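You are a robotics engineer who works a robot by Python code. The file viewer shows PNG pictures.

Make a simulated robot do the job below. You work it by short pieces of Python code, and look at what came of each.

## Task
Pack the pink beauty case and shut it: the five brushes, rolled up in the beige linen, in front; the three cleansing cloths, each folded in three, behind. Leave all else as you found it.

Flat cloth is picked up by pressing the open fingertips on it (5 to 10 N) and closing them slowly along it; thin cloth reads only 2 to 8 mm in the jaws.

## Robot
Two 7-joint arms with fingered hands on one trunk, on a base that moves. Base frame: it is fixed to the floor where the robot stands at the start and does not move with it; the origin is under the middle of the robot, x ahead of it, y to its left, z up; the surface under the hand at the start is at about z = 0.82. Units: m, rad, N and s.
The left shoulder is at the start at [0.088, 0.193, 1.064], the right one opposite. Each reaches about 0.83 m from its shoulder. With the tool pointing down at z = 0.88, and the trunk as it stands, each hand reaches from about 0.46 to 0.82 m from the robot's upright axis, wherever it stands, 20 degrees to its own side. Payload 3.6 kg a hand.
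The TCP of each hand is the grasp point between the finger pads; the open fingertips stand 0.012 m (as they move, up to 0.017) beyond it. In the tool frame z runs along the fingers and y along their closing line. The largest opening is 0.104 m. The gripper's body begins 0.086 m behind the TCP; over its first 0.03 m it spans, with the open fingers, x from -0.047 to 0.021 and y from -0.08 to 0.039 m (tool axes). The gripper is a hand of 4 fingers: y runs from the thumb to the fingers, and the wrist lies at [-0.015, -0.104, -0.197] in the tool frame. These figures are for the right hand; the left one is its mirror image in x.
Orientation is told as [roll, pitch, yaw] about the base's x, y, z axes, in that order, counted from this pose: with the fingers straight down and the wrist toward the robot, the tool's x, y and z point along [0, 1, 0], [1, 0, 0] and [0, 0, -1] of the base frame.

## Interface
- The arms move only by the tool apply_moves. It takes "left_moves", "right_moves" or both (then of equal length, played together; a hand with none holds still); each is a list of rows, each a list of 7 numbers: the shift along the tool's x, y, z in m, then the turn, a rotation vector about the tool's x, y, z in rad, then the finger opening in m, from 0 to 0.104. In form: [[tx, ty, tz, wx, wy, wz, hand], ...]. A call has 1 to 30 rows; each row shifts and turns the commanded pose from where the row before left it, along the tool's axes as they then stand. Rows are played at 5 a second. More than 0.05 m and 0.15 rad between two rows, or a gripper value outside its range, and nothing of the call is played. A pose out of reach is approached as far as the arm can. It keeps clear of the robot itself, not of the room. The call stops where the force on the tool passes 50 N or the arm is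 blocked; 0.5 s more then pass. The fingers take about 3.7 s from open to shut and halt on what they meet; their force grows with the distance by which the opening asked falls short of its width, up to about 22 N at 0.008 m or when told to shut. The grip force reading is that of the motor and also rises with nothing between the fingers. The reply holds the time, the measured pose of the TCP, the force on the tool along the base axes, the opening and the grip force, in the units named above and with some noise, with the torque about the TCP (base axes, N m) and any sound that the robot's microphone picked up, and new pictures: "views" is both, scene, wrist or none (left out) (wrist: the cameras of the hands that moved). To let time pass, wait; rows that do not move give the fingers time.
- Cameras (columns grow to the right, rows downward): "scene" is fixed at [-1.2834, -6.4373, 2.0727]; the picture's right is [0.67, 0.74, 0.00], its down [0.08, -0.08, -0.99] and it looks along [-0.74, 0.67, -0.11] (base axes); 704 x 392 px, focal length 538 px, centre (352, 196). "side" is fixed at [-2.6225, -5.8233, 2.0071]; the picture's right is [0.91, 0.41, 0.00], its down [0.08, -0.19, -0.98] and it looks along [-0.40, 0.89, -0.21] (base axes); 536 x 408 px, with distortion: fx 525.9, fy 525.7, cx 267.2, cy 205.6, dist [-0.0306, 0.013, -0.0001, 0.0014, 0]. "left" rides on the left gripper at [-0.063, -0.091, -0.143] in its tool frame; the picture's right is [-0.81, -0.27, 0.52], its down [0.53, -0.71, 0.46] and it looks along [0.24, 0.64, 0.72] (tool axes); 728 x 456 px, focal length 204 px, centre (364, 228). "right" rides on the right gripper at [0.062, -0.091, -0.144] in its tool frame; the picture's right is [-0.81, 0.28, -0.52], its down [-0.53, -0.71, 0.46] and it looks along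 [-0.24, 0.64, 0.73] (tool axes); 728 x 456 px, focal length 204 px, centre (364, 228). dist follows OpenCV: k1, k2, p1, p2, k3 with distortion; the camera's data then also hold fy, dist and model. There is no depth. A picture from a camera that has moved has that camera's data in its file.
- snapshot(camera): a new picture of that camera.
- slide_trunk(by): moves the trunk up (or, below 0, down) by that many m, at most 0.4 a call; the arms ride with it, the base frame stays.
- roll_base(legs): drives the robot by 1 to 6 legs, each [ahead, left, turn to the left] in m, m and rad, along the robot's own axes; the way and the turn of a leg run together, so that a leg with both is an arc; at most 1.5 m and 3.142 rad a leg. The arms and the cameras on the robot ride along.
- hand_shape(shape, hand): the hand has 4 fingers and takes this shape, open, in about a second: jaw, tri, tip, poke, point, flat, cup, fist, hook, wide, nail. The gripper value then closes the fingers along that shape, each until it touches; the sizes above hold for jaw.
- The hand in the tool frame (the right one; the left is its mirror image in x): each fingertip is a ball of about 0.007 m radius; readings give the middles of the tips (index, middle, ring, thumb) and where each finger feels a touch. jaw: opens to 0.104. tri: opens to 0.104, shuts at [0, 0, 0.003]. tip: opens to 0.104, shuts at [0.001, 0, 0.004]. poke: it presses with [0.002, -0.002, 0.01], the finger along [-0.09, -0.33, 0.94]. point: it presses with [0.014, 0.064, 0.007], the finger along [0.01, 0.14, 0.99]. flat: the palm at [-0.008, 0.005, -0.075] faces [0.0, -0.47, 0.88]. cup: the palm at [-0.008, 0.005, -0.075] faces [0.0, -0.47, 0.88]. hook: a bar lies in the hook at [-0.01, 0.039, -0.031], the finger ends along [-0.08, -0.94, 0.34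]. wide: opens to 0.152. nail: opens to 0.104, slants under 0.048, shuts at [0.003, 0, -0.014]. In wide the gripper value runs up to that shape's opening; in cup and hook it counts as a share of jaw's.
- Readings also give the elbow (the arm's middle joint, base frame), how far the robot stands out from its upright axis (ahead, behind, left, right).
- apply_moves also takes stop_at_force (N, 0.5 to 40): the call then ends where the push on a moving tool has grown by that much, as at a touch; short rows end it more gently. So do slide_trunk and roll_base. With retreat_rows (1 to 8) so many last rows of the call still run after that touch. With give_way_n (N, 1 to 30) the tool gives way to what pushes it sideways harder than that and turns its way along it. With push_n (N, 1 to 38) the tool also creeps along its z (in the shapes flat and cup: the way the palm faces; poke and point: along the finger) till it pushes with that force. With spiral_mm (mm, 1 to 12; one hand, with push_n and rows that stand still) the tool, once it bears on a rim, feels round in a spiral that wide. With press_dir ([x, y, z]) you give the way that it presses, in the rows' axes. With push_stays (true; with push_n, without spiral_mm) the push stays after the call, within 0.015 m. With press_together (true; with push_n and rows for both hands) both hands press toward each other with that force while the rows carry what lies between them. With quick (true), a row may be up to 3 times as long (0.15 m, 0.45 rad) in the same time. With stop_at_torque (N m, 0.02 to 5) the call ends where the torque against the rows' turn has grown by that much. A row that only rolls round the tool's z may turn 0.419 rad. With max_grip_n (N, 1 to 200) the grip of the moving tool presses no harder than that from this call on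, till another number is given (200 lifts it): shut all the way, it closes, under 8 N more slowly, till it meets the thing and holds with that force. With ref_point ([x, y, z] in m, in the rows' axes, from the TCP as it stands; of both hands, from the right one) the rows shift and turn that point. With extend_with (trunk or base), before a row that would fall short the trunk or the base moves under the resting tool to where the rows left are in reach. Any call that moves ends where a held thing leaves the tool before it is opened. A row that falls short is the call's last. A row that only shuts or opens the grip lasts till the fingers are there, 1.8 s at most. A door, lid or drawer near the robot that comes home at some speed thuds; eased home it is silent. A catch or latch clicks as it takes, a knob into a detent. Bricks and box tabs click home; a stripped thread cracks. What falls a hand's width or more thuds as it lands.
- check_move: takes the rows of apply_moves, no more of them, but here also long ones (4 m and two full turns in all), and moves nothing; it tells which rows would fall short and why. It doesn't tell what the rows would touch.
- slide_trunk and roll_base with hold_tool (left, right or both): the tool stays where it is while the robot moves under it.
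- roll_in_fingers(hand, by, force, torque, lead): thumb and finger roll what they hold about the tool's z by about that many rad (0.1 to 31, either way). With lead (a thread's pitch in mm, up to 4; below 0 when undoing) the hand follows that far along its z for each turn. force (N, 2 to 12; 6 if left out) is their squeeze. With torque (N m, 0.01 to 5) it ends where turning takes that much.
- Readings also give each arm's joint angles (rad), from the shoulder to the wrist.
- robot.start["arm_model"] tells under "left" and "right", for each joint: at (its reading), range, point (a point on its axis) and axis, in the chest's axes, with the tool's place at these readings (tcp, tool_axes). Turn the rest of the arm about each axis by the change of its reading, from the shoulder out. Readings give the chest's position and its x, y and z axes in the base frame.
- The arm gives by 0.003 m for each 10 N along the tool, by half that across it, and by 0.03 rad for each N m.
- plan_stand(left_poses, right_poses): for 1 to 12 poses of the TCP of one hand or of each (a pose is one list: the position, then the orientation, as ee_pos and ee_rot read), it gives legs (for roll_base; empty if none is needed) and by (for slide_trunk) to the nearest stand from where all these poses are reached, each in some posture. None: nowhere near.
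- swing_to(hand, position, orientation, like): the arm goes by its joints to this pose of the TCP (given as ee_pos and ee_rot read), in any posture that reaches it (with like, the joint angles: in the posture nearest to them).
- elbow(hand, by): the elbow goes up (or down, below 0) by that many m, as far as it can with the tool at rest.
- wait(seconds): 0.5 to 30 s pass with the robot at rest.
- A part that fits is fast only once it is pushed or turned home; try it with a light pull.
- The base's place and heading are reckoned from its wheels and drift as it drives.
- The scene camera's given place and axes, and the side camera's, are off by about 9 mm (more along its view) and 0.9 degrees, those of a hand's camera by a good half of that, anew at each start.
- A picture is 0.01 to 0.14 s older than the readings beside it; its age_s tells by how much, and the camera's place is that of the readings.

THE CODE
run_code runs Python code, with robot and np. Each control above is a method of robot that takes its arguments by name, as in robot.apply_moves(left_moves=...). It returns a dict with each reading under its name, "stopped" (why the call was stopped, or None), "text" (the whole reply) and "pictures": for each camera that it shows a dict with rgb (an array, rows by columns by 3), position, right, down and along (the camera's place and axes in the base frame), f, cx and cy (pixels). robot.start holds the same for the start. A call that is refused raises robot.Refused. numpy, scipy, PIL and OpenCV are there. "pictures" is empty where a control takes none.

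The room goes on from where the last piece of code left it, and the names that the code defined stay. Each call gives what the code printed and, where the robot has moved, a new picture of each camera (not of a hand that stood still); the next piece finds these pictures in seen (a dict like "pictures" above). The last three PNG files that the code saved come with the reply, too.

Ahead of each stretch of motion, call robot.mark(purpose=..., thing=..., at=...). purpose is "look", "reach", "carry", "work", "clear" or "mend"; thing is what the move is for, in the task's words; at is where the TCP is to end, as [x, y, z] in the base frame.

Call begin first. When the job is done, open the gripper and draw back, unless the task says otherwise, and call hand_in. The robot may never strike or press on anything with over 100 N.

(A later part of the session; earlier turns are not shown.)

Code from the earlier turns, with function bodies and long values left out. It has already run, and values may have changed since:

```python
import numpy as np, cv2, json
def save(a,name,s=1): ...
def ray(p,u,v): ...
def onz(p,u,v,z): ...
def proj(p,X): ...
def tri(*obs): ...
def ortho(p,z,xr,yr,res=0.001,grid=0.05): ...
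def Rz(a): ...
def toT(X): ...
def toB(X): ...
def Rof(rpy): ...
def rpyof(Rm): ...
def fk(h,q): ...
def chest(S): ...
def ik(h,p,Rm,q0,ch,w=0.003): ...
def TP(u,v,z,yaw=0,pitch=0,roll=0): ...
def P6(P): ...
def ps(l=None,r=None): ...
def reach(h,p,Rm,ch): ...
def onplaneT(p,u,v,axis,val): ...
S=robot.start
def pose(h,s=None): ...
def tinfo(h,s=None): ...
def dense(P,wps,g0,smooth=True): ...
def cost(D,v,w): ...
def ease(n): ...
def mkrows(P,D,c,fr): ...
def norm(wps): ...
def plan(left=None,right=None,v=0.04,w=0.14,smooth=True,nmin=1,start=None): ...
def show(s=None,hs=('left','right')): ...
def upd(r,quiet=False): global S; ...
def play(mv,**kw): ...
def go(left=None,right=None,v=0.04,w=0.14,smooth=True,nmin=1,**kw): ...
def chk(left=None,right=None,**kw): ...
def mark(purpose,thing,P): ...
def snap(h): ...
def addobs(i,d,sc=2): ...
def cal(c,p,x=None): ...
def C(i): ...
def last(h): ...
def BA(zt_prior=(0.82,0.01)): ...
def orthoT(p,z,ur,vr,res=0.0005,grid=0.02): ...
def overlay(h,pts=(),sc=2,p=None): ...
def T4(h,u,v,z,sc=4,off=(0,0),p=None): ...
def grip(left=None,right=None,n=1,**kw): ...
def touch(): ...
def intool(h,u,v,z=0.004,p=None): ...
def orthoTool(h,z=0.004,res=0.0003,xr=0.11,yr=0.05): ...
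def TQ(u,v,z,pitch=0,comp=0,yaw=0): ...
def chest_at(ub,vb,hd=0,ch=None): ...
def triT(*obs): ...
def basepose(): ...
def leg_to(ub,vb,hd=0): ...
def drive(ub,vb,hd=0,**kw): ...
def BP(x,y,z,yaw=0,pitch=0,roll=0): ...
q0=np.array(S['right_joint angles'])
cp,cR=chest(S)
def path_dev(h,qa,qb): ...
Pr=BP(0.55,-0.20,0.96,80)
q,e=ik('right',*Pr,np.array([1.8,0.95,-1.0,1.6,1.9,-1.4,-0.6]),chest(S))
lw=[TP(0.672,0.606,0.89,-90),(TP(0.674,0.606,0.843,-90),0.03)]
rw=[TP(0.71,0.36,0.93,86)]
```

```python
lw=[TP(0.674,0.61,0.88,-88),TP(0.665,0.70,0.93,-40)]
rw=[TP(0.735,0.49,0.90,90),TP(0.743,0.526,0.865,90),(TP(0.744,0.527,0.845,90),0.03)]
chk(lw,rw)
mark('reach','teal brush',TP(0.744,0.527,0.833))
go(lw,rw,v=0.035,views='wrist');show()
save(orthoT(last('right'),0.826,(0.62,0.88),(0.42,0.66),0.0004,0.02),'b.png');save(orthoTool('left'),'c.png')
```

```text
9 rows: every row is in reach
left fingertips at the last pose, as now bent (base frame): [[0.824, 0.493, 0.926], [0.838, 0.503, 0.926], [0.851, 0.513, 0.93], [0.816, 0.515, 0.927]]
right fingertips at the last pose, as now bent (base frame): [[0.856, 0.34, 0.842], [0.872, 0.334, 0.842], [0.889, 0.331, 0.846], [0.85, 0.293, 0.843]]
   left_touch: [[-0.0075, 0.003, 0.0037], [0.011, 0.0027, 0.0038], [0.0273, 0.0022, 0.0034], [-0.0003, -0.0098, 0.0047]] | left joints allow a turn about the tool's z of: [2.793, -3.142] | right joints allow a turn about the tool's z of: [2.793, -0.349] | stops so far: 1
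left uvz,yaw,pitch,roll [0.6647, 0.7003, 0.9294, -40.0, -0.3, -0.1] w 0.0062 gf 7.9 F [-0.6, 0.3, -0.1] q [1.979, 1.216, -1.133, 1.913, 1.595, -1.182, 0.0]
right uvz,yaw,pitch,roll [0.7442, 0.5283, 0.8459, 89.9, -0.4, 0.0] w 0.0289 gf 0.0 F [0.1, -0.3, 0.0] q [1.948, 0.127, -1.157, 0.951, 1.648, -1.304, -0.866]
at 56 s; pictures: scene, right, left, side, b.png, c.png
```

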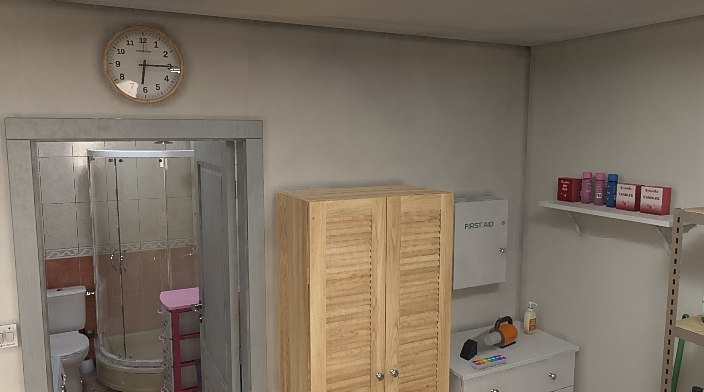

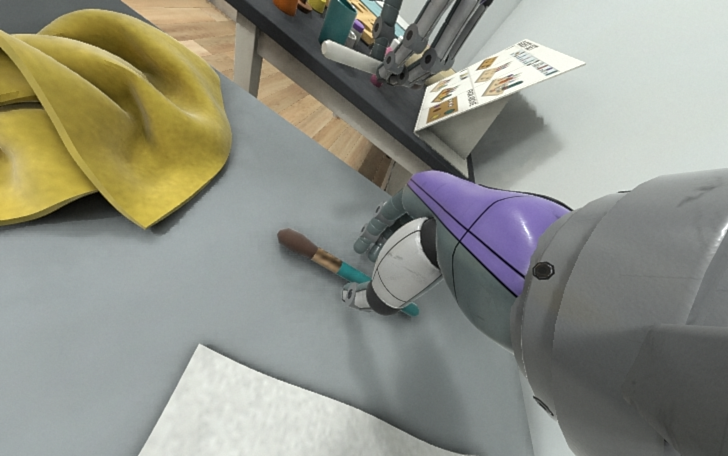

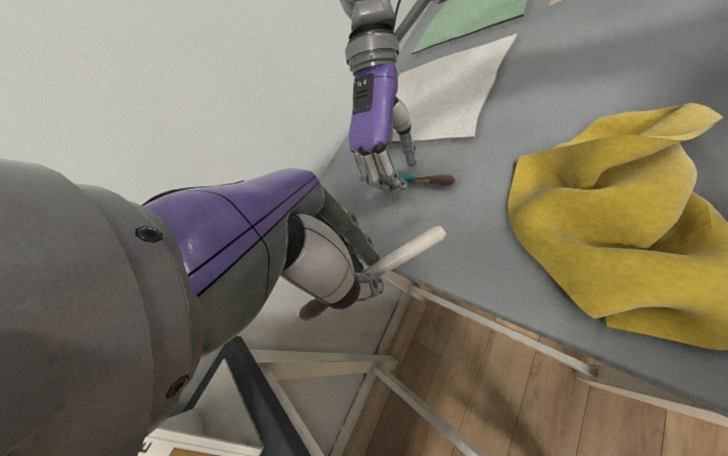

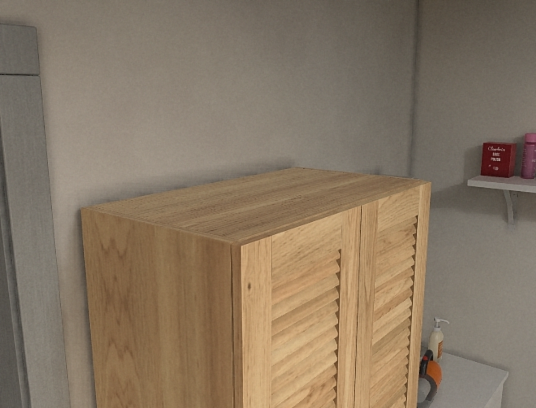

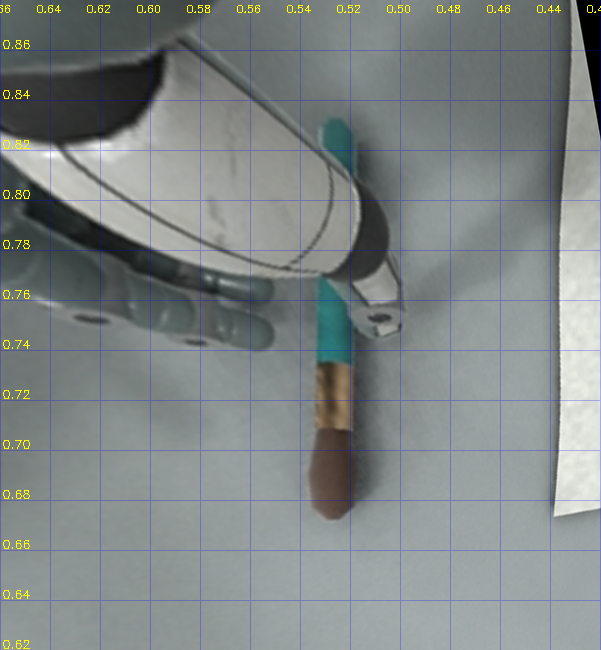

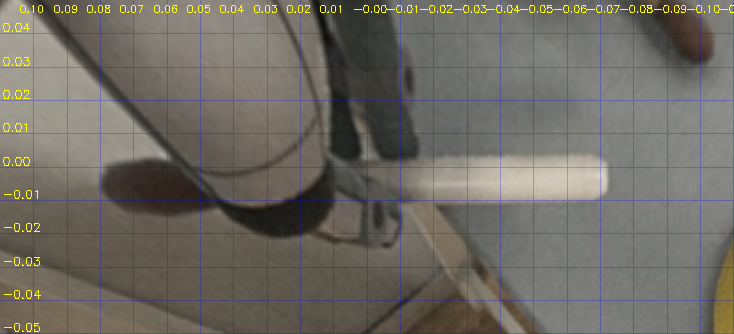

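```python
mark('reach','teal brush',TP(0.746,0.526,0.833))
go(right=[(TP(0.746,0.526,0.8328,90),0.028)],v=0.004,stop_at_force=3)
grip(right=0,max_grip_n=8);show(hs=['right'])
mark('carry','teal brush and white brush',TP(0.48,0.0,0.90))
lw=[BP(0.53,0.23,0.93,-15,10)]
rw=[TP(0.742,0.52,0.875,88),BP(0.55,0.0,0.92,40),BP(0.52,-0.02,0.92,7,10)]
chk(lw,rw)
go(lw,rw,views='wrist');show();touch();save(orthoTool('right'),'c.png')
```

```text
left_touch: [[-0.007, 0.0038, 0.004], [0.012, 0.002, 0.0037], [0.0272, 0.0014, 0.0024], [-0.0007, -0.0096, 0.0036]] | right joints allow a turn about the tool's z of: [2.793, -0.349] | stops so far: 1
   left_touch: [[-0.0066, 0.0032, 0.0048], [0.0111, 0.0019, 0.0035], [0.0272, 0.002, 0.0028], [-0.0004, -0.0097, 0.0027]] | right_touch: [[0.0064, 0.0036, 0.0049], [-0.0095, 0.002, 0.0028], [-0.0274, 0.0005, 0.0025], [0.0013, -0.0097, 0.003]] | right joints allow a turn about the tool's z of: [2.793, -0.349] | stops so far: 1
right uvz,yaw,pitch,roll [0.7457, 0.5255, 0.8331, 90.0, 0.1, 0.2] w 0.0066 gf 7.9 F [0.1, -0.1, 0.5] q [1.93, 0.12, -1.161, 0.927, 1.641, -1.299, -0.89]
14 rows: every row is in reach
left fingertips at the last pose, as now bent (base frame): [[0.827, 0.48, 0.925], [0.835, 0.495, 0.925], [0.844, 0.508, 0.929], [0.811, 0.496, 0.93]]
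right fingertips at the last pose, as now bent (base frame): [[0.755, 0.255, 0.913], [0.752, 0.238, 0.915], [0.748, 0.222, 0.918], [0.731, 0.254, 0.919]]
   left_touch: [[-0.0062, 0.0012, 0.0037], [0.0119, 0.0021, 0.0036], [0.027, 0.0008, 0.0027], [-0.0003, -0.0104, 0.0039]] | right_touch: [[0.0058, 0.0038, 0.0041], [-0.0106, 0.0018, 0.0028], [-0.0272, 0.0012, 0.0024], [0.0, -0.0098, 0.0034]] | left joints allow a turn about the tool's z of: [2.094, -2.793] | right joints allow a turn about the tool's z of: [2.094, -2.443] | stops so far: 1
left uvz,yaw,pitch,roll [0.6684, 0.6863, 0.9301, -15.9, 9.8, 0.2] w 0.0055 gf 8.1 F [-0.7, 0.5, -0.4] q [2.103, 1.061, -1.222, 1.915, 1.374, -1.454, 0.569]
right uvz,yaw,pitch,roll [0.6552, 0.4358, 0.9201, 6.4, 9.8, -0.1] w 0.0062 gf 8.2 F [-0.1, 0.3, 0.1] q [2.112, 0.48, -1.272, 1.885, 1.145, -1.686, 1.185]
left touch [[-0.0062, 0.0012, 0.0037], [0.0119, 0.0021, 0.0036], [0.027, 0.0008, 0.0027], [-0.0003, -0.0104, 0.0039]] tips [[-0.006, 0.0072, 0.0039], [0.0104, 0.0073, 0.0041], [0.0271, 0.0063, -0.0004], [-0.0001, -0.0144, 0.0033]]
right touch [[0.0058, 0.0038, 0.0041], [-0.0106, 0.0018, 0.0028], [-0.0272, 0.0012, 0.0024], [0.0, -0.0098, 0.0034]] tips [[0.0057, 0.0082, 0.0041], [-0.0105, 0.0078, 0.0023], [-0.0282, 0.0052, 0.001], [0.0003, -0.0149, 0.0018]]
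at 63 s; pictures: scene, right, left, side, c.png
```

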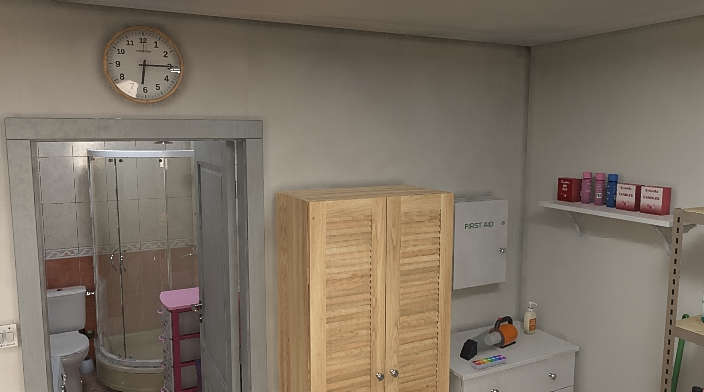

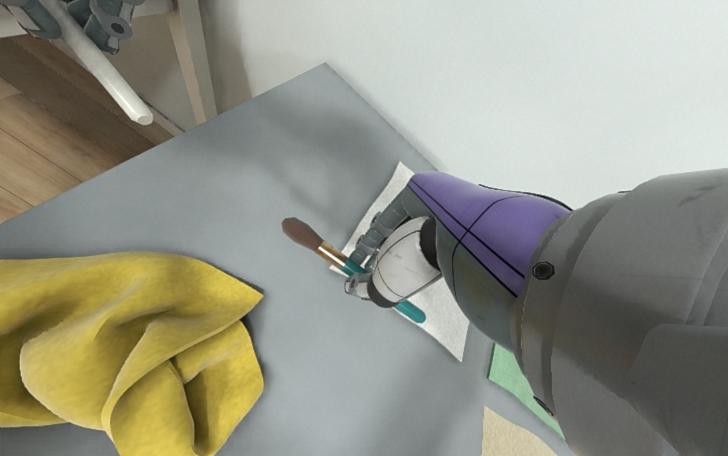

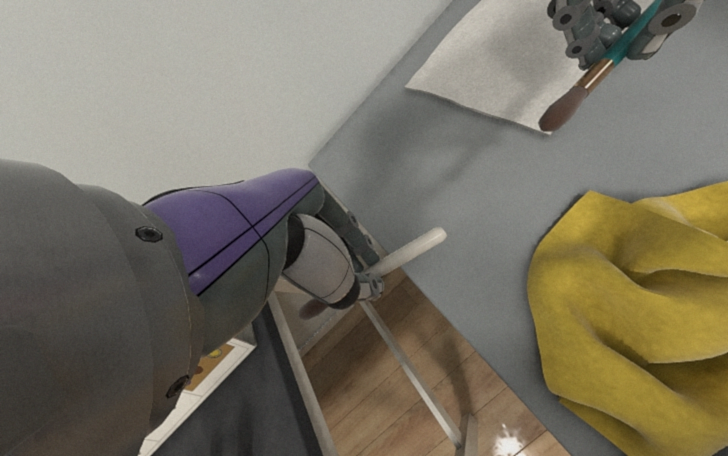

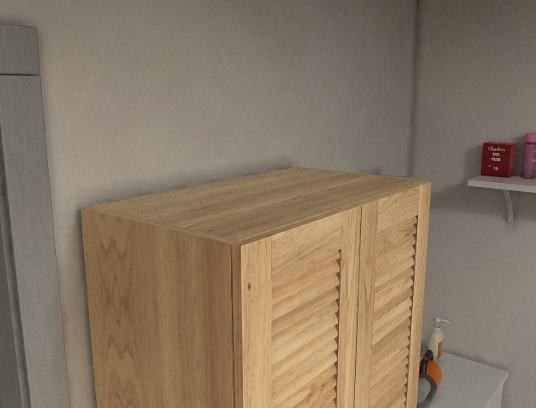

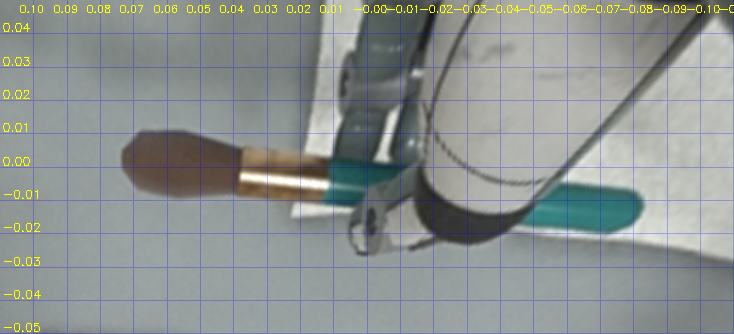

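```python
def ck(l=None,r=None,tag=''):
    mv=plan(l,r,v=0.04,w=0.14);n=len(next(iter(mv.values())))
    if n>30: mv=plan(l,r,v=0.04*n/25,w=0.14*n/25)
    t=robot.check_move(**mv)['text'];print(tag,'|',' / '.join(x for x in t.split('\n') if 'fingertips' not in x)[:330])
for x in(0.40,0.43,0.46):
  for sp,yaw in((0.08,0),(0.08,15),(0.06,0),(0.10,0)):
    ck([BP(x,sp,0.833,-yaw)],[BP(x,-sp,0.833,yaw)],f'pinch x{x} sp{sp} yaw{yaw}')
for x in(0.5,0.55,0.6,0.64):
  for pit in(40,55,70):
    ck([BP(0.5,0.3,0.95)],[BP(0.5,0,0.85,0,0),BP(x,0,0.845,0,pit)],f'one x{x} pitch{pit}')
for x in(0.47,0.5,0.54):
    ck([BP(0.5,0.3,0.95)],[BP(x,0,0.835,0,-35)],f'one x{x} pitch-35')
```

```text
pinch x0.4 sp0.08 yaw0 | left hand would fall short: row 7, 8 (row 7: joint 4 at its end (1 is at the shoulder); short by 0.01 m and 0.017 rad; the last pose is in reach with the trunk moved by 0.05 m; with extend_with the robot looks for a place from which the rows are in reach) / right hand would fall short: row 8 (row 8: joint 4 at its end (1 is at t
pinch x0.4 sp0.08 yaw15 | left hand would fall short: row 7, 8 (row 7: joint 4 at its end (1 is at the shoulder); short by 0.01 m and 0.017 rad; the last pose is in reach with the trunk moved by 0.05 m; with extend_with the robot looks for a place from which the rows are in reach) / right hand would fall short: row 7, 8 (row 7: joint 4 at its end (1 is a
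pinch x0.4 sp0.06 yaw0 | every row is in reach
pinch x0.4 sp0.1 yaw0 | left hand would fall short: row 6, 7 (row 6: joint 4 at its end (1 is at the shoulder); short by 0.019 m and 0.035 rad; the last pose is in reach with the trunk moved by 0.05 m; with extend_with the robot looks for a place from which the rows are in reach) / right hand would fall short: row 6, 7 (row 6: joint 4 at its end (1 is 
pinch x0.43 sp0.08 yaw0 | every row is in reach
pinch x0.43 sp0.08 yaw15 | every row is in reach
pinch x0.43 sp0.06 yaw0 | every row is in reach
pinch x0.43 sp0.1 yaw0 | every row is in reach
pinch x0.46 sp0.08 yaw0 | every row is in reach
pinch x0.46 sp0.08 yaw15 | every row is in reach
pinch x0.46 sp0.06 yaw0 | every row is in reach
pinch x0.46 sp0.1 yaw0 | every row is in reach
one x0.5 pitch40 | every row is in reach
one x0.5 pitch55 | every row is in reach
one x0.5 pitch70 | every row is in reach
one x0.55 pitch40 | every row is in reach
one x0.55 pitch55 | every row is in reach
one x0.55 pitch70 | right hand would fall short: row 12, 13 (row 12: the arm is stretched; short by 0.008 m and 0.087 rad; no clear posture reaches the last pose from here; it does with the base 0.1 m ahead and 0.0 to the left; it does with the tool turned by [0.017, -0.384, -0.349] rad about the base axes; with extend_with the robot looks for a pl
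one x0.6 pitch40 | every row is in reach
one x0.6 pitch55 | right hand would fall short: row 10, 11 (row 10: the arm is stretched; short by 0.008 m and 0.035 rad; no clear posture reaches the last pose from here; it does with the base 0.1 m ahead and 0.0 to the left; it does with the tool turned by [0.105, -0.419, -0.297] rad about the base axes; with extend_with the robot looks for a pl
one x0.6 pitch70 | right hand would fall short: row 11, 12, 13 (row 11: the arm is stretched; short by 0.014 m and 0.087 rad; no clear posture reaches the last pose from here; it does with the base 0.2 m ahead and 0.0 to the left; with extend_with the robot looks for a place from which the rows are in reach)
one x0.64 pitch40 | right hand would fall short: row 10 (row 10: the arm is stretched; short by 0.015 m and 0.035 rad; no clear posture reaches the last pose from here; it does with the base 0.1 m ahead and 0.0 to the left; it does with the tool turned by [0.175, -0.436, -0.244] rad about the base axes; with extend_with the robot looks for a place 
one x0.64 pitch55 | right hand would fall short: row 10, 11 (row 10: the arm is stretched; short by 0.031 m and 0.105 rad; no clear posture reaches the last pose from here; it does with the base 0.2 m ahead and 0.0 to the left; with extend_with the robot looks for a place from which the rows are in reach)
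one x0.64 pitch70 | right hand would fall short: row 10, 11, 12, 13 (row 10: the arm is stretched; short by 0.004 m and 0.017 rad; no clear posture reaches the last pose from here; it does with the base 0.2 m ahead and 0.0 to the left; with extend_with the robot looks for a place from which the rows are in reach)
one x0.47 pitch-35 | every row is in reach
one x0.5 pitch-35 | every row is in reach
one x0.54 pitch-35 | every row is in reach
at 63 s; pictures: scene, side
```

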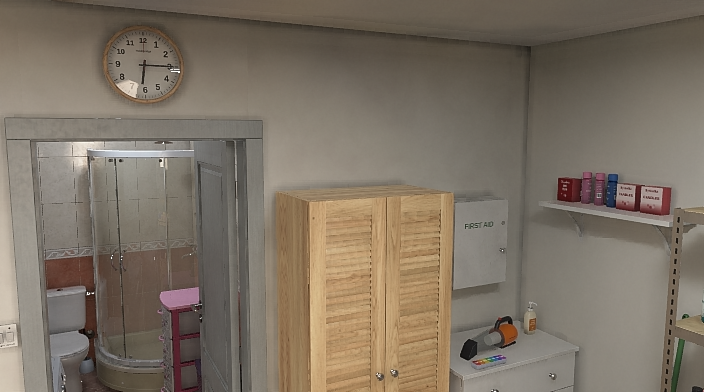

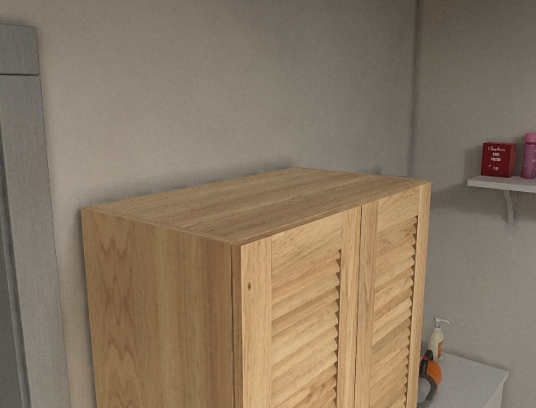

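```python
ck([BP(0.5,0.03,0.9,0)],[BP(0.5,-0.03,0.9,0)],'close');ck([BP(0.5,0.045,0.9,0)],[BP(0.5,-0.045,0.9,0)],'close')
mark('carry','teal brush and white brush',TP(0.485,-0.02,0.92))
drive(-0.035,0.0,0);show()
pl=snap('left');pr=snap('right')
save(orthoT(last('right'),0.8215,(0.33,0.70),(-0.15,0.22),0.0004),'a.png');save(orthoT(last('left'),0.8215,(0.33,0.70),(-0.15,0.22),0.0004),'b.png')
```

```text
close | left hand would fall short: row 6 (row 6: the arm would meet the other arm; short by 0.011 m and 0.017 rad; the last pose is in reach with the trunk moved by -0.05 m; with extend_with the robot looks for a place from which the rows are in reach)
close | left hand would fall short: row 7 (row 7: the arm would meet the other arm; short by 0.009 m and 0.017 rad; the last pose is in reach with the trunk moved by -0.05 m; with extend_with the robot looks for a place from which the rows are in reach)
   left_touch: [[-0.0065, 0.002, 0.0038], [0.0114, 0.0018, 0.0035], -, [-0.0008, -0.0102, 0.0038]] | right_touch: [[0.0064, 0.0035, 0.0054], [-0.0115, 0.003, 0.0033], [-0.0271, 0.0011, 0.0024], [0.0004, -0.0102, 0.0029]] | stops so far: 1
base [-0.0387  0.0075 -0.0261]
left uvz,yaw,pitch,roll [0.4928, 0.2353, 0.9301, -15.4, 9.8, 0.2] w 0.0059 gf 7.8 F [-0.7, 0.6, -0.5] q [2.103, 1.063, -1.222, 1.916, 1.374, -1.454, 0.569]
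right uvz,yaw,pitch,roll [0.4817, -0.0151, 0.9198, 6.8, 9.9, -0.1] w 0.0059 gf 8.7 F [0.4, 0.1, -0.5] q [2.112, 0.48, -1.272, 1.885, 1.145, -1.686, 1.187]
at 67 s; pictures: scene, right, left, side, a.png, b.png
```

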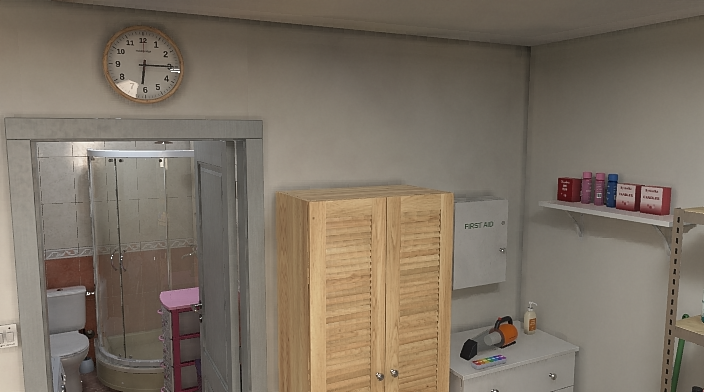

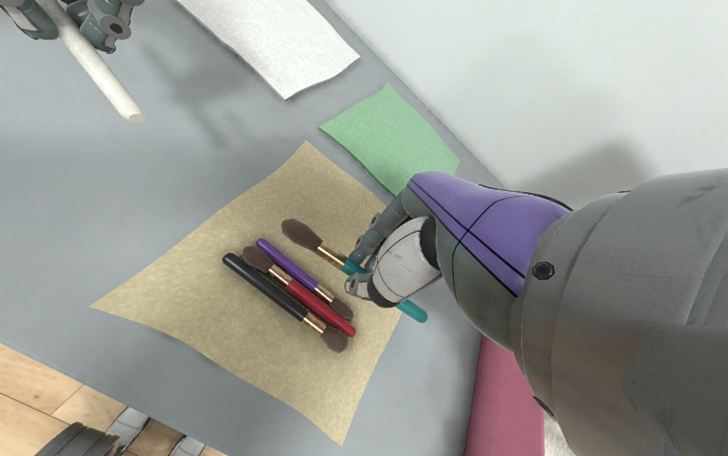

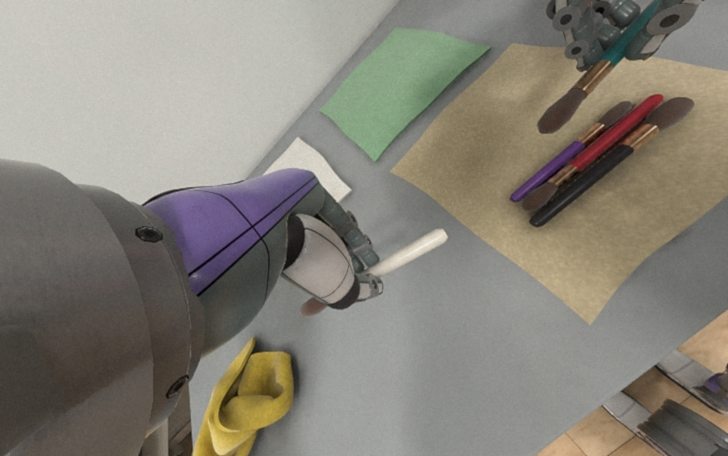

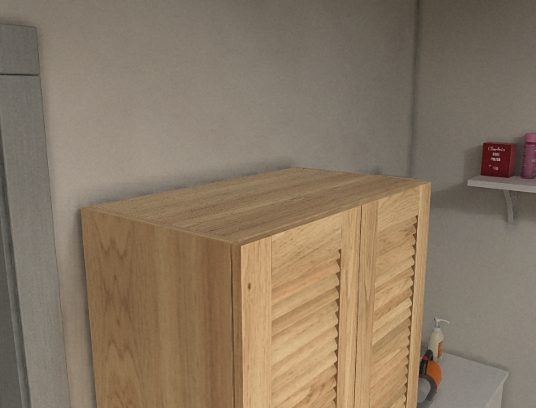

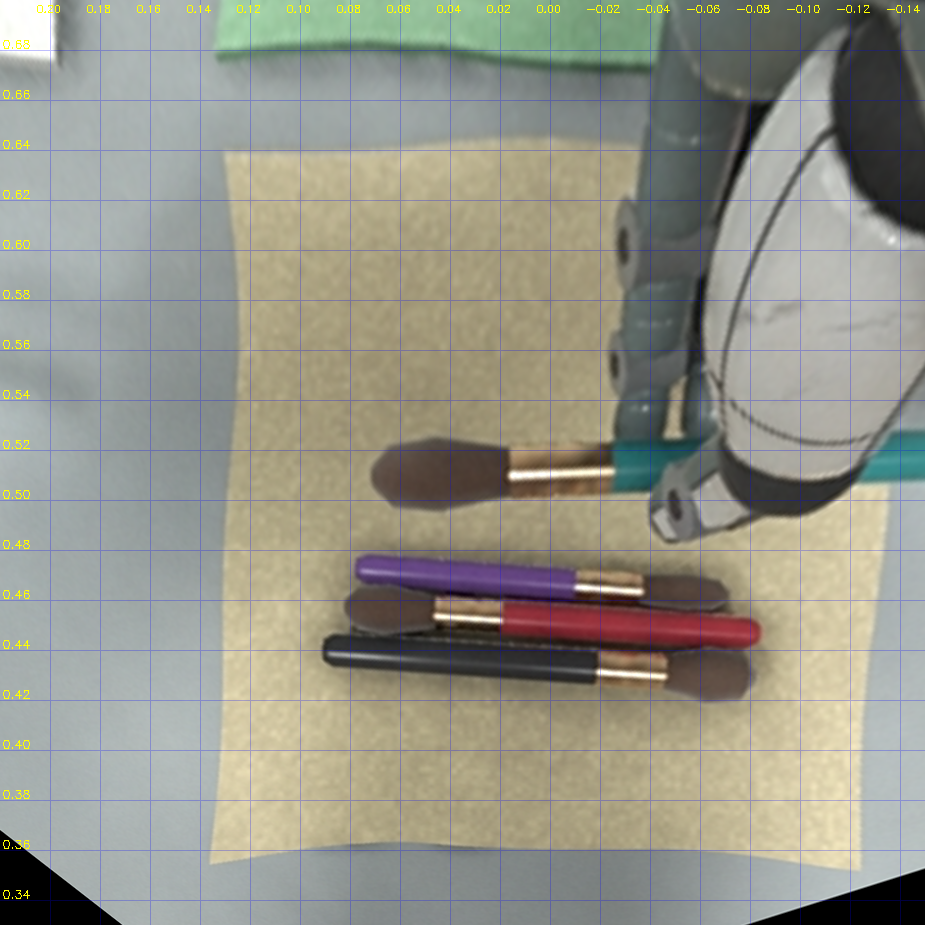

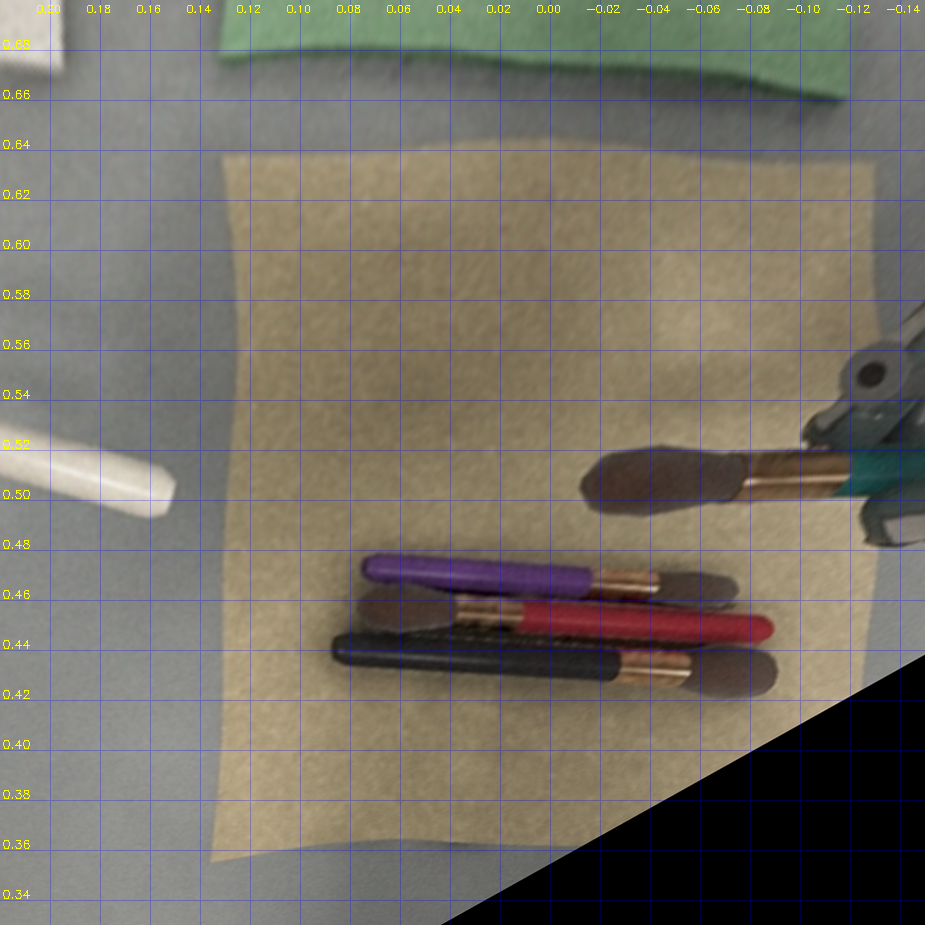

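```python
mark('carry','teal brush',TQ(0.4485,0.004,0.846))
go(right=[TQ(0.452,0.003,0.875,0,2.5),TQ(0.4485,0.004,0.853,0,2.3)],v=0.025)
go(right=TQ(0.4485,0.004,0.8445,0,2.3),v=0.003,stop_at_force=1.5);show(hs=['right']);touch()
mark('clear','teal brush',TQ(0.4485,0.004,0.87))
grip(right=0.02)
go(right=TQ(0.4485,0.002,0.872,0,2.3),v=0.02)
mark('carry','white brush',TQ(0.467,-0.004,0.87))
lw=[TQ(0.478,0.08,0.90,20,-8),TQ(0.467,-0.003,0.872,25,-4.3)]
rw=[(TP(0.435,-0.10,0.91,5),0.03),(TP(0.42,-0.17,0.91,5),0.035)]
ck(lw,rw)
go(lw,rw,v=0.035,views='wrist');show()
save(orthoT(last('right'),0.834,(0.38,0.54),(-0.12,0.13),0.00025,0.01),'a.png');save(orthoT(last('left'),0.834,(0.38,0.54),(-0.12,0.13),0.00025,0.01),'b.png')
```

```text
left_touch: [[-0.0056, 0.002, 0.0038], [0.0107, 0.0018, 0.005], -, [-0.0002, -0.0103, 0.0039]] | right_touch: [[0.006, 0.0043, 0.0052], [-0.0113, 0.0027, 0.0036], [-0.0282, 0.0027, 0.0029], [0.0001, -0.0097, 0.0035]] | right joints allow a turn about the tool's z of: [2.094, -4.189] | stops so far: 1
STOPPED: stopped in row 5 (right hand): the force on the tool changed by as much as was asked; the commanded pose now lies on the row's line, as far along as the tool got
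   left_touch: [[-0.0073, 0.002, 0.0045], [0.0112, 0.0023, 0.0034], -, [-0.0015, -0.0096, 0.0038]] | right_touch: [[0.0058, 0.0038, 0.0046], [-0.0111, 0.0031, 0.0025], [-0.0281, 0.002, 0.0035], [-0.0005, -0.0098, 0.0038]] | right joints allow a turn about the tool's z of: [1.571, -4.189] | stops so far: 1 | stopped in row 5 (right hand): the force on the tool changed by as much as was asked; the commanded pose now lies on the row's line, as far along as the tool got
right uvz,yaw,pitch,roll [0.4489, 0.0035, 0.8481, 2.2, 0.0, -0.1] w 0.007 gf 7.6 F [-0.1, 0.2, 0.9] q [1.981, 0.471, -1.435, 2.129, 0.798, -1.689, 1.51]
left touch [[-0.0073, 0.002, 0.0045], [0.0112, 0.0023, 0.0034], None, [-0.0015, -0.0096, 0.0038]] tips [[-0.0072, 0.0065, 0.0044], [0.0114, 0.007, 0.004], [0.0268, 0.0083, -0.0006], [-0.0012, -0.016, 0.0029]]
right touch [[0.0058, 0.0038, 0.0046], [-0.0111, 0.0031, 0.0025], [-0.0281, 0.002, 0.0035], [-0.0005, -0.0098, 0.0038]] tips [[0.0057, 0.0085, 0.0045], [-0.0105, 0.0078, 0.0023], [-0.0277, 0.0073, -0.0001], [0.0003, -0.0149, 0.0018]]
   left_touch: [[-0.0074, 0.0011, 0.0045], [0.0113, 0.0019, 0.0043], -, [-0.0011, -0.0097, 0.0034]] | right joints allow a turn about the tool's z of: [1.571, -4.189] | stops so far: 1
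   left_touch: [[-0.0067, 0.0019, 0.0043], [0.0104, 0.0011, 0.0033], -, [-0.0013, -0.0106, 0.0038]] | right joints allow a turn about the tool's z of: [2.094, -4.189] | stops so far: 1
 | every row is in reach
   left_touch: [[-0.0072, 0.0013, 0.0039], [0.0115, 0.0023, 0.0044], -, [-0.001, -0.01, 0.0039]] | left joints allow a turn about the tool's z of: [2.269, -1.571] | right joints allow a turn about the tool's z of: [1.396, -3.84] | stops so far: 1
left uvz,yaw,pitch,roll [0.4669, -0.0037, 0.8715, -4.8, 24.8, -2.2] w 0.0062 gf 8.0 F [-0.5, 0.4, -0.4] q [2.093, 0.37, -1.368, 1.674, 1.323, -1.644, 1.206]
right uvz,yaw,pitch,roll [0.4194, -0.1706, 0.9096, 4.9, -0.4, 0.3] w 0.0339 gf 0.1 F [0.0, 0.0, -0.1] q [1.993, 1.127, -1.19, 2.409, 1.084, -1.503, 1.147]
at 75 s; pictures: scene, right, left, side, a.png, b.png
```

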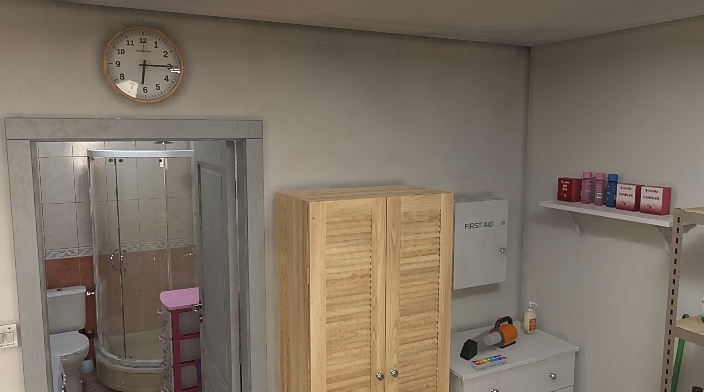

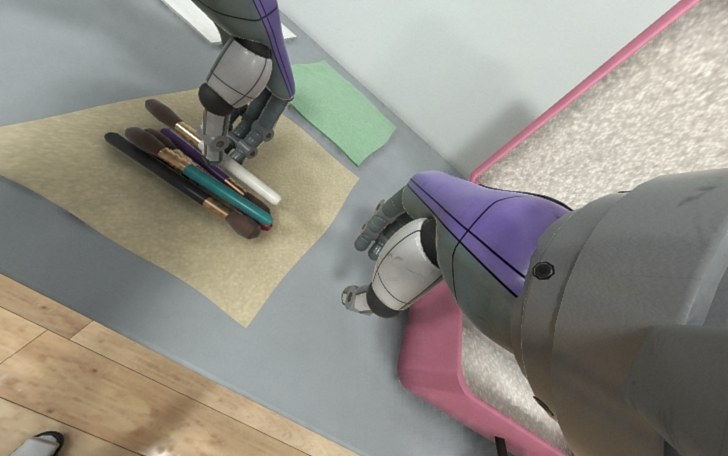

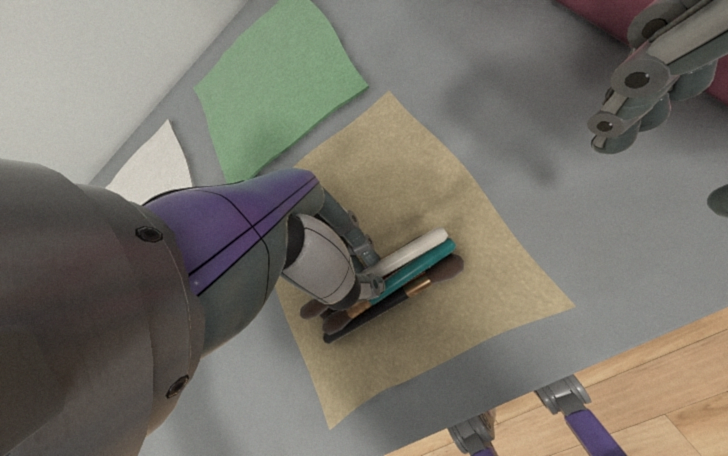

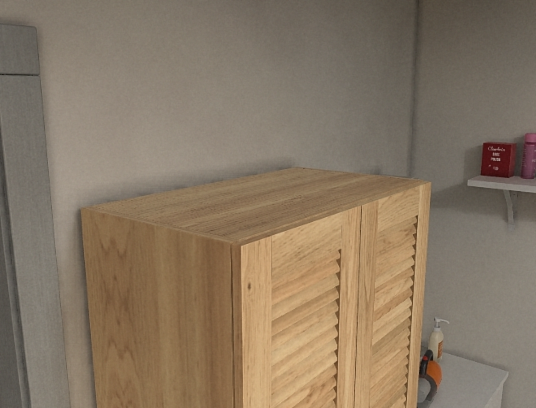

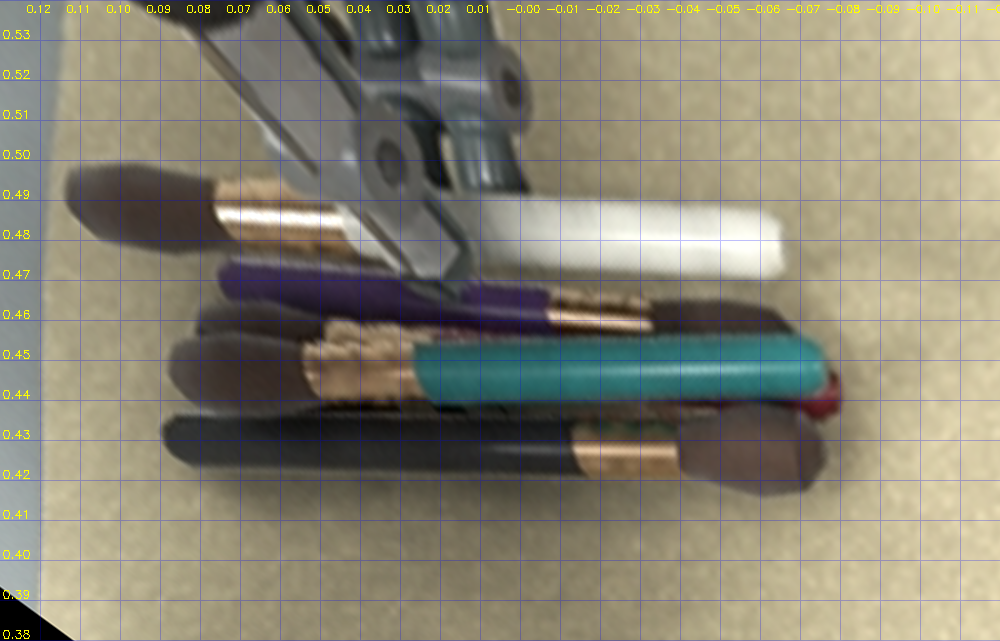

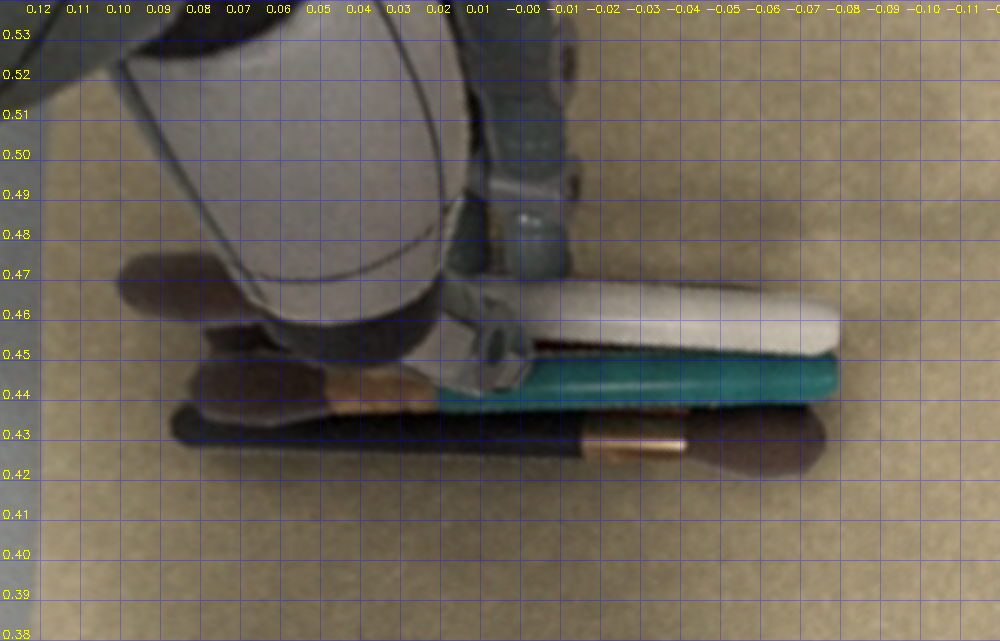

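```python
mark('carry','white brush',TQ(0.467,-0.003,0.85))
go(left=TQ(0.467,-0.003,0.86,25,-3.5),v=0.012)
go(left=TQ(0.467,-0.003,0.848,25,-3.5),v=0.003,stop_at_force=1.5);show(hs=['left'])
mark('clear','white brush',TQ(0.467,-0.003,0.875))
grip(left=0.02)
go(left=TQ(0.469,-0.002,0.875,25,-3.5),v=0.02)
mark('reach','front edge of the beige linen',TP(0.388,0.075,0.85))
lw=[(TP(0.43,0.05,0.885,-2,10),0.03),(TP(0.390,0.075,0.855,0,0),0.032)]
rw=[(TP(0.390,-0.072,0.855,0,0),0.032)]
ck(lw,rw)
go(lw,rw,v=0.03,views='wrist');show()
save(orthoT(last('right'),0.8215,(0.33,0.54),(-0.15,0.16),0.0003,0.01),'a.png');save(orthoT(last('left'),0.8215,(0.33,0.54),(-0.15,0.16),0.0003,0.01),'b.png')
```

```text
left_touch: [[-0.0072, 0.0027, 0.0043], [0.0105, 0.0016, 0.0038], -, [-0.001, -0.0099, 0.0043]] | left joints allow a turn about the tool's z of: [2.269, -1.571] | stops so far: 1
STOPPED: stopped in row 6 (left hand): the force on the tool changed by as much as was asked; the commanded pose now lies on the row's line, as far along as the tool got
   left_touch: [[-0.007, 0.0013, 0.0045], [0.011, 0.002, 0.0035], -, [0.0002, -0.0112, 0.0043]] | left joints allow a turn about the tool's z of: [2.269, -1.571] | stops so far: 1 | stopped in row 6 (left hand): the force on the tool changed by as much as was asked; the commanded pose now lies on the row's line, as far along as the tool got
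left uvz,yaw,pitch,roll [0.4669, -0.003, 0.8502, -3.6, 25.1, -1.5] w 0.0062 gf 8.0 F [-0.4, 0.2, 0.5] q [2.058, 0.37, -1.391, 1.674, 1.286, -1.627, 1.225]
   left joints allow a turn about the tool's z of: [2.269, -1.571] | stops so far: 1
   left joints allow a turn about the tool's z of: [2.269, -1.571] | stops so far: 1
 | every row is in reach
   left joints allow a turn about the tool's z of: [4.538, -0.524] | right joints allow a turn about the tool's z of: [0.524, -4.538] | stops so far: 1
left uvz,yaw,pitch,roll [0.3903, 0.0758, 0.8545, -0.4, 0.1, -0.9] w 0.0293 gf 0.1 F [-0.3, 2.1, 0.2] q [2.025, 0.721, -1.471, 2.45, 0.853, -1.717, 1.648]
right uvz,yaw,pitch,roll [0.3894, -0.0717, 0.8549, 0.5, -0.4, 0.7] w 0.0331 gf 0.1 F [-0.0, -1.9, -0.2] q [1.897, 0.737, -1.344, 2.468, 0.805, -1.775, 1.555]
at 81 s; pictures: scene, right, left, side, a.png, b.png
```

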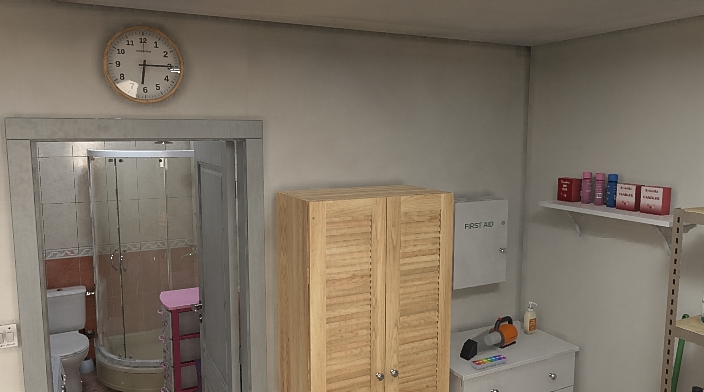

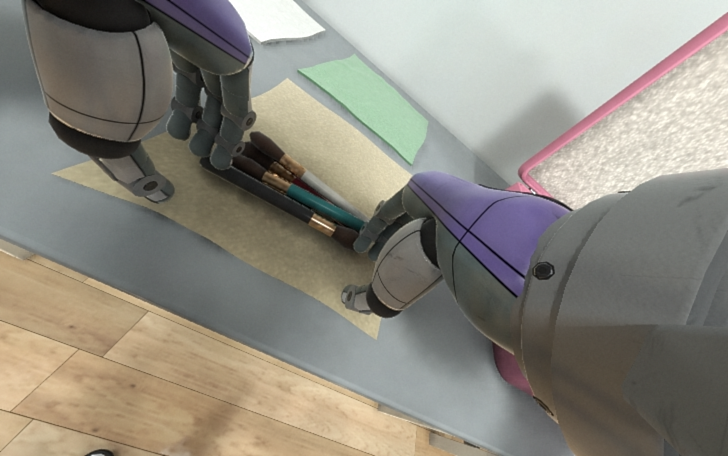

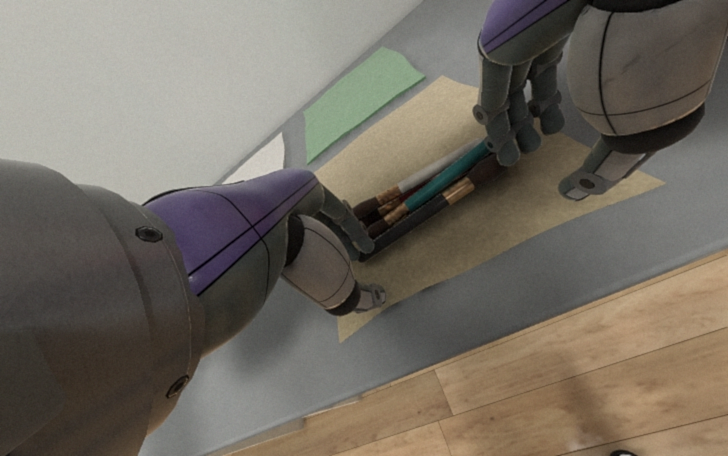

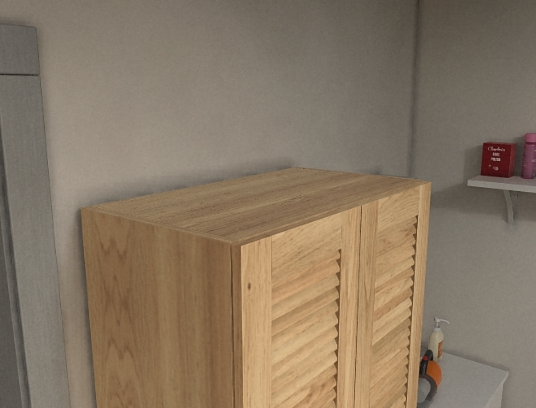

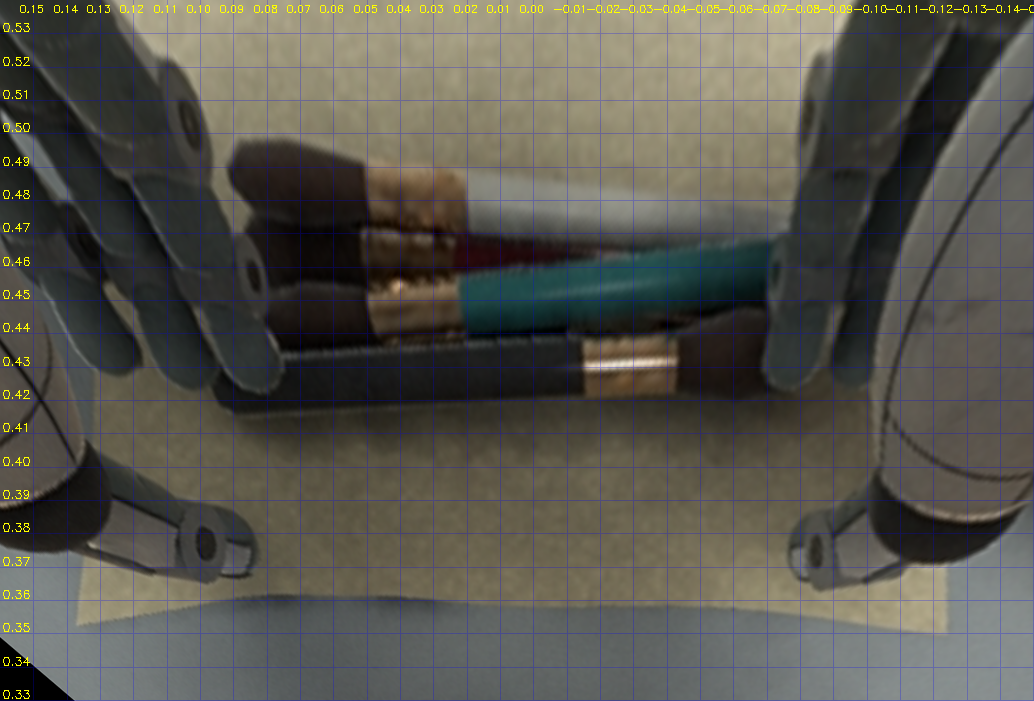

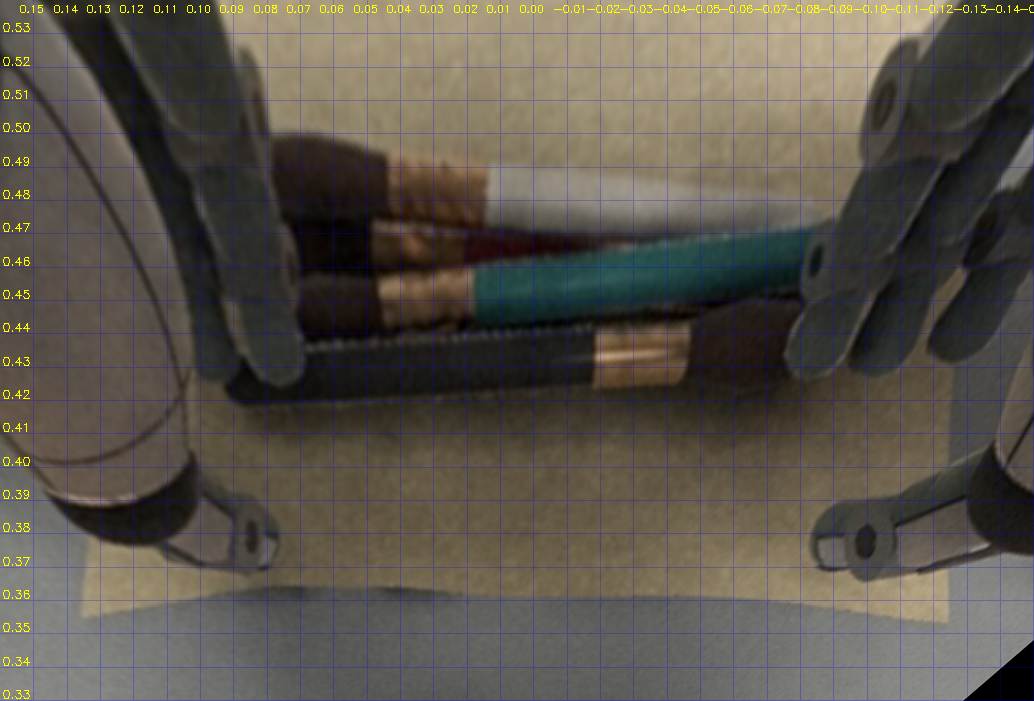

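```python
mark('reach','front edge of the beige linen',TP(0.384,0.084,0.833))
go(left=[(TP(0.384,0.084,0.837,-7),0.028)],right=[(TP(0.384,-0.081,0.837,7),0.028)],v=0.015,max_grip_n=200);show()
mark('work','front edge of the beige linen',TP(0.384,0.084,0.832))
def pinch(hs,g0,n=8,push=7,pre=4,dy=None,gend=0.0):
    mv={}
    for h in hs:
        d=0 if dy is None else (dy[h] if isinstance(dy,dict) else dy)
        mv[h+'_moves']=[[0,0,0,0,0,0,g0]]*pre+[[0,d/n,0,0,0,0,float(x)] for x in np.linspace(g0,gend,n+1)[1:]]+[[0,0,0,0,0,0,gend]]*2
    return play(mv,push_n=push,views='wrist')
pinch(('left','right'),0.028);show();touch()
save(last('right')['rgb'][60:380,0:480],'a.png',3);save(last('left')['rgb'][60:380,250:728],'b.png',3)
```

```text
left_touch: [-, [0.012, 0.0342, 0.0027], -, -] | left joints allow a turn about the tool's z of: [4.363, -1.396] | right joints allow a turn about the tool's z of: [1.396, -4.363] | stops so far: 1
left uvz,yaw,pitch,roll [0.3849, 0.0841, 0.8372, -6.9, -0.2, 0.9] w 0.0265 gf 0.1 F [-1.1, 0.4, 0.5] q [1.995, 0.78, -1.517, 2.482, 0.785, -1.634, 1.534]
right uvz,yaw,pitch,roll [0.3847, -0.0817, 0.8376, 6.6, 0.4, -0.7] w 0.0277 gf 0.1 F [0.2, 0.1, 0.1] q [1.885, 0.813, -1.393, 2.485, 0.78, -1.662, 1.445]
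   left joints allow a turn about the tool's z of: [4.363, -1.396] | right joints allow a turn about the tool's z of: [1.396, -4.363] | stops so far: 1
left uvz,yaw,pitch,roll [0.3847, 0.0832, 0.831, -6.9, -0.5, 0.7] w 0.0059 gf 21.8 F [-0.9, -1.0, 7.1] q [1.976, 0.782, -1.525, 2.48, 0.752, -1.623, 1.536]
right uvz,yaw,pitch,roll [0.3848, -0.0817, 0.8308, 6.5, 0.1, -0.6] w 0.0039 gf 22.3 F [0.8, -0.6, 6.4] q [1.866, 0.815, -1.405, 2.482, 0.745, -1.651, 1.447]
left touch None tips [[-0.0051, 0.0087, 0.002], [0.01, 0.0049, 0.0012], [0.0268, 0.0058, 0.0002], [0.0003, 0.0021, -0.0025]]
right touch None tips [[0.0087, 0.0046, 0.0016], [-0.0112, 0.0063, 0.0021], [-0.0275, 0.0041, 0.0012], [0.0005, 0.0012, -0.0011]]
at 87 s; pictures: scene, right, left, side, a.png, b.png
```

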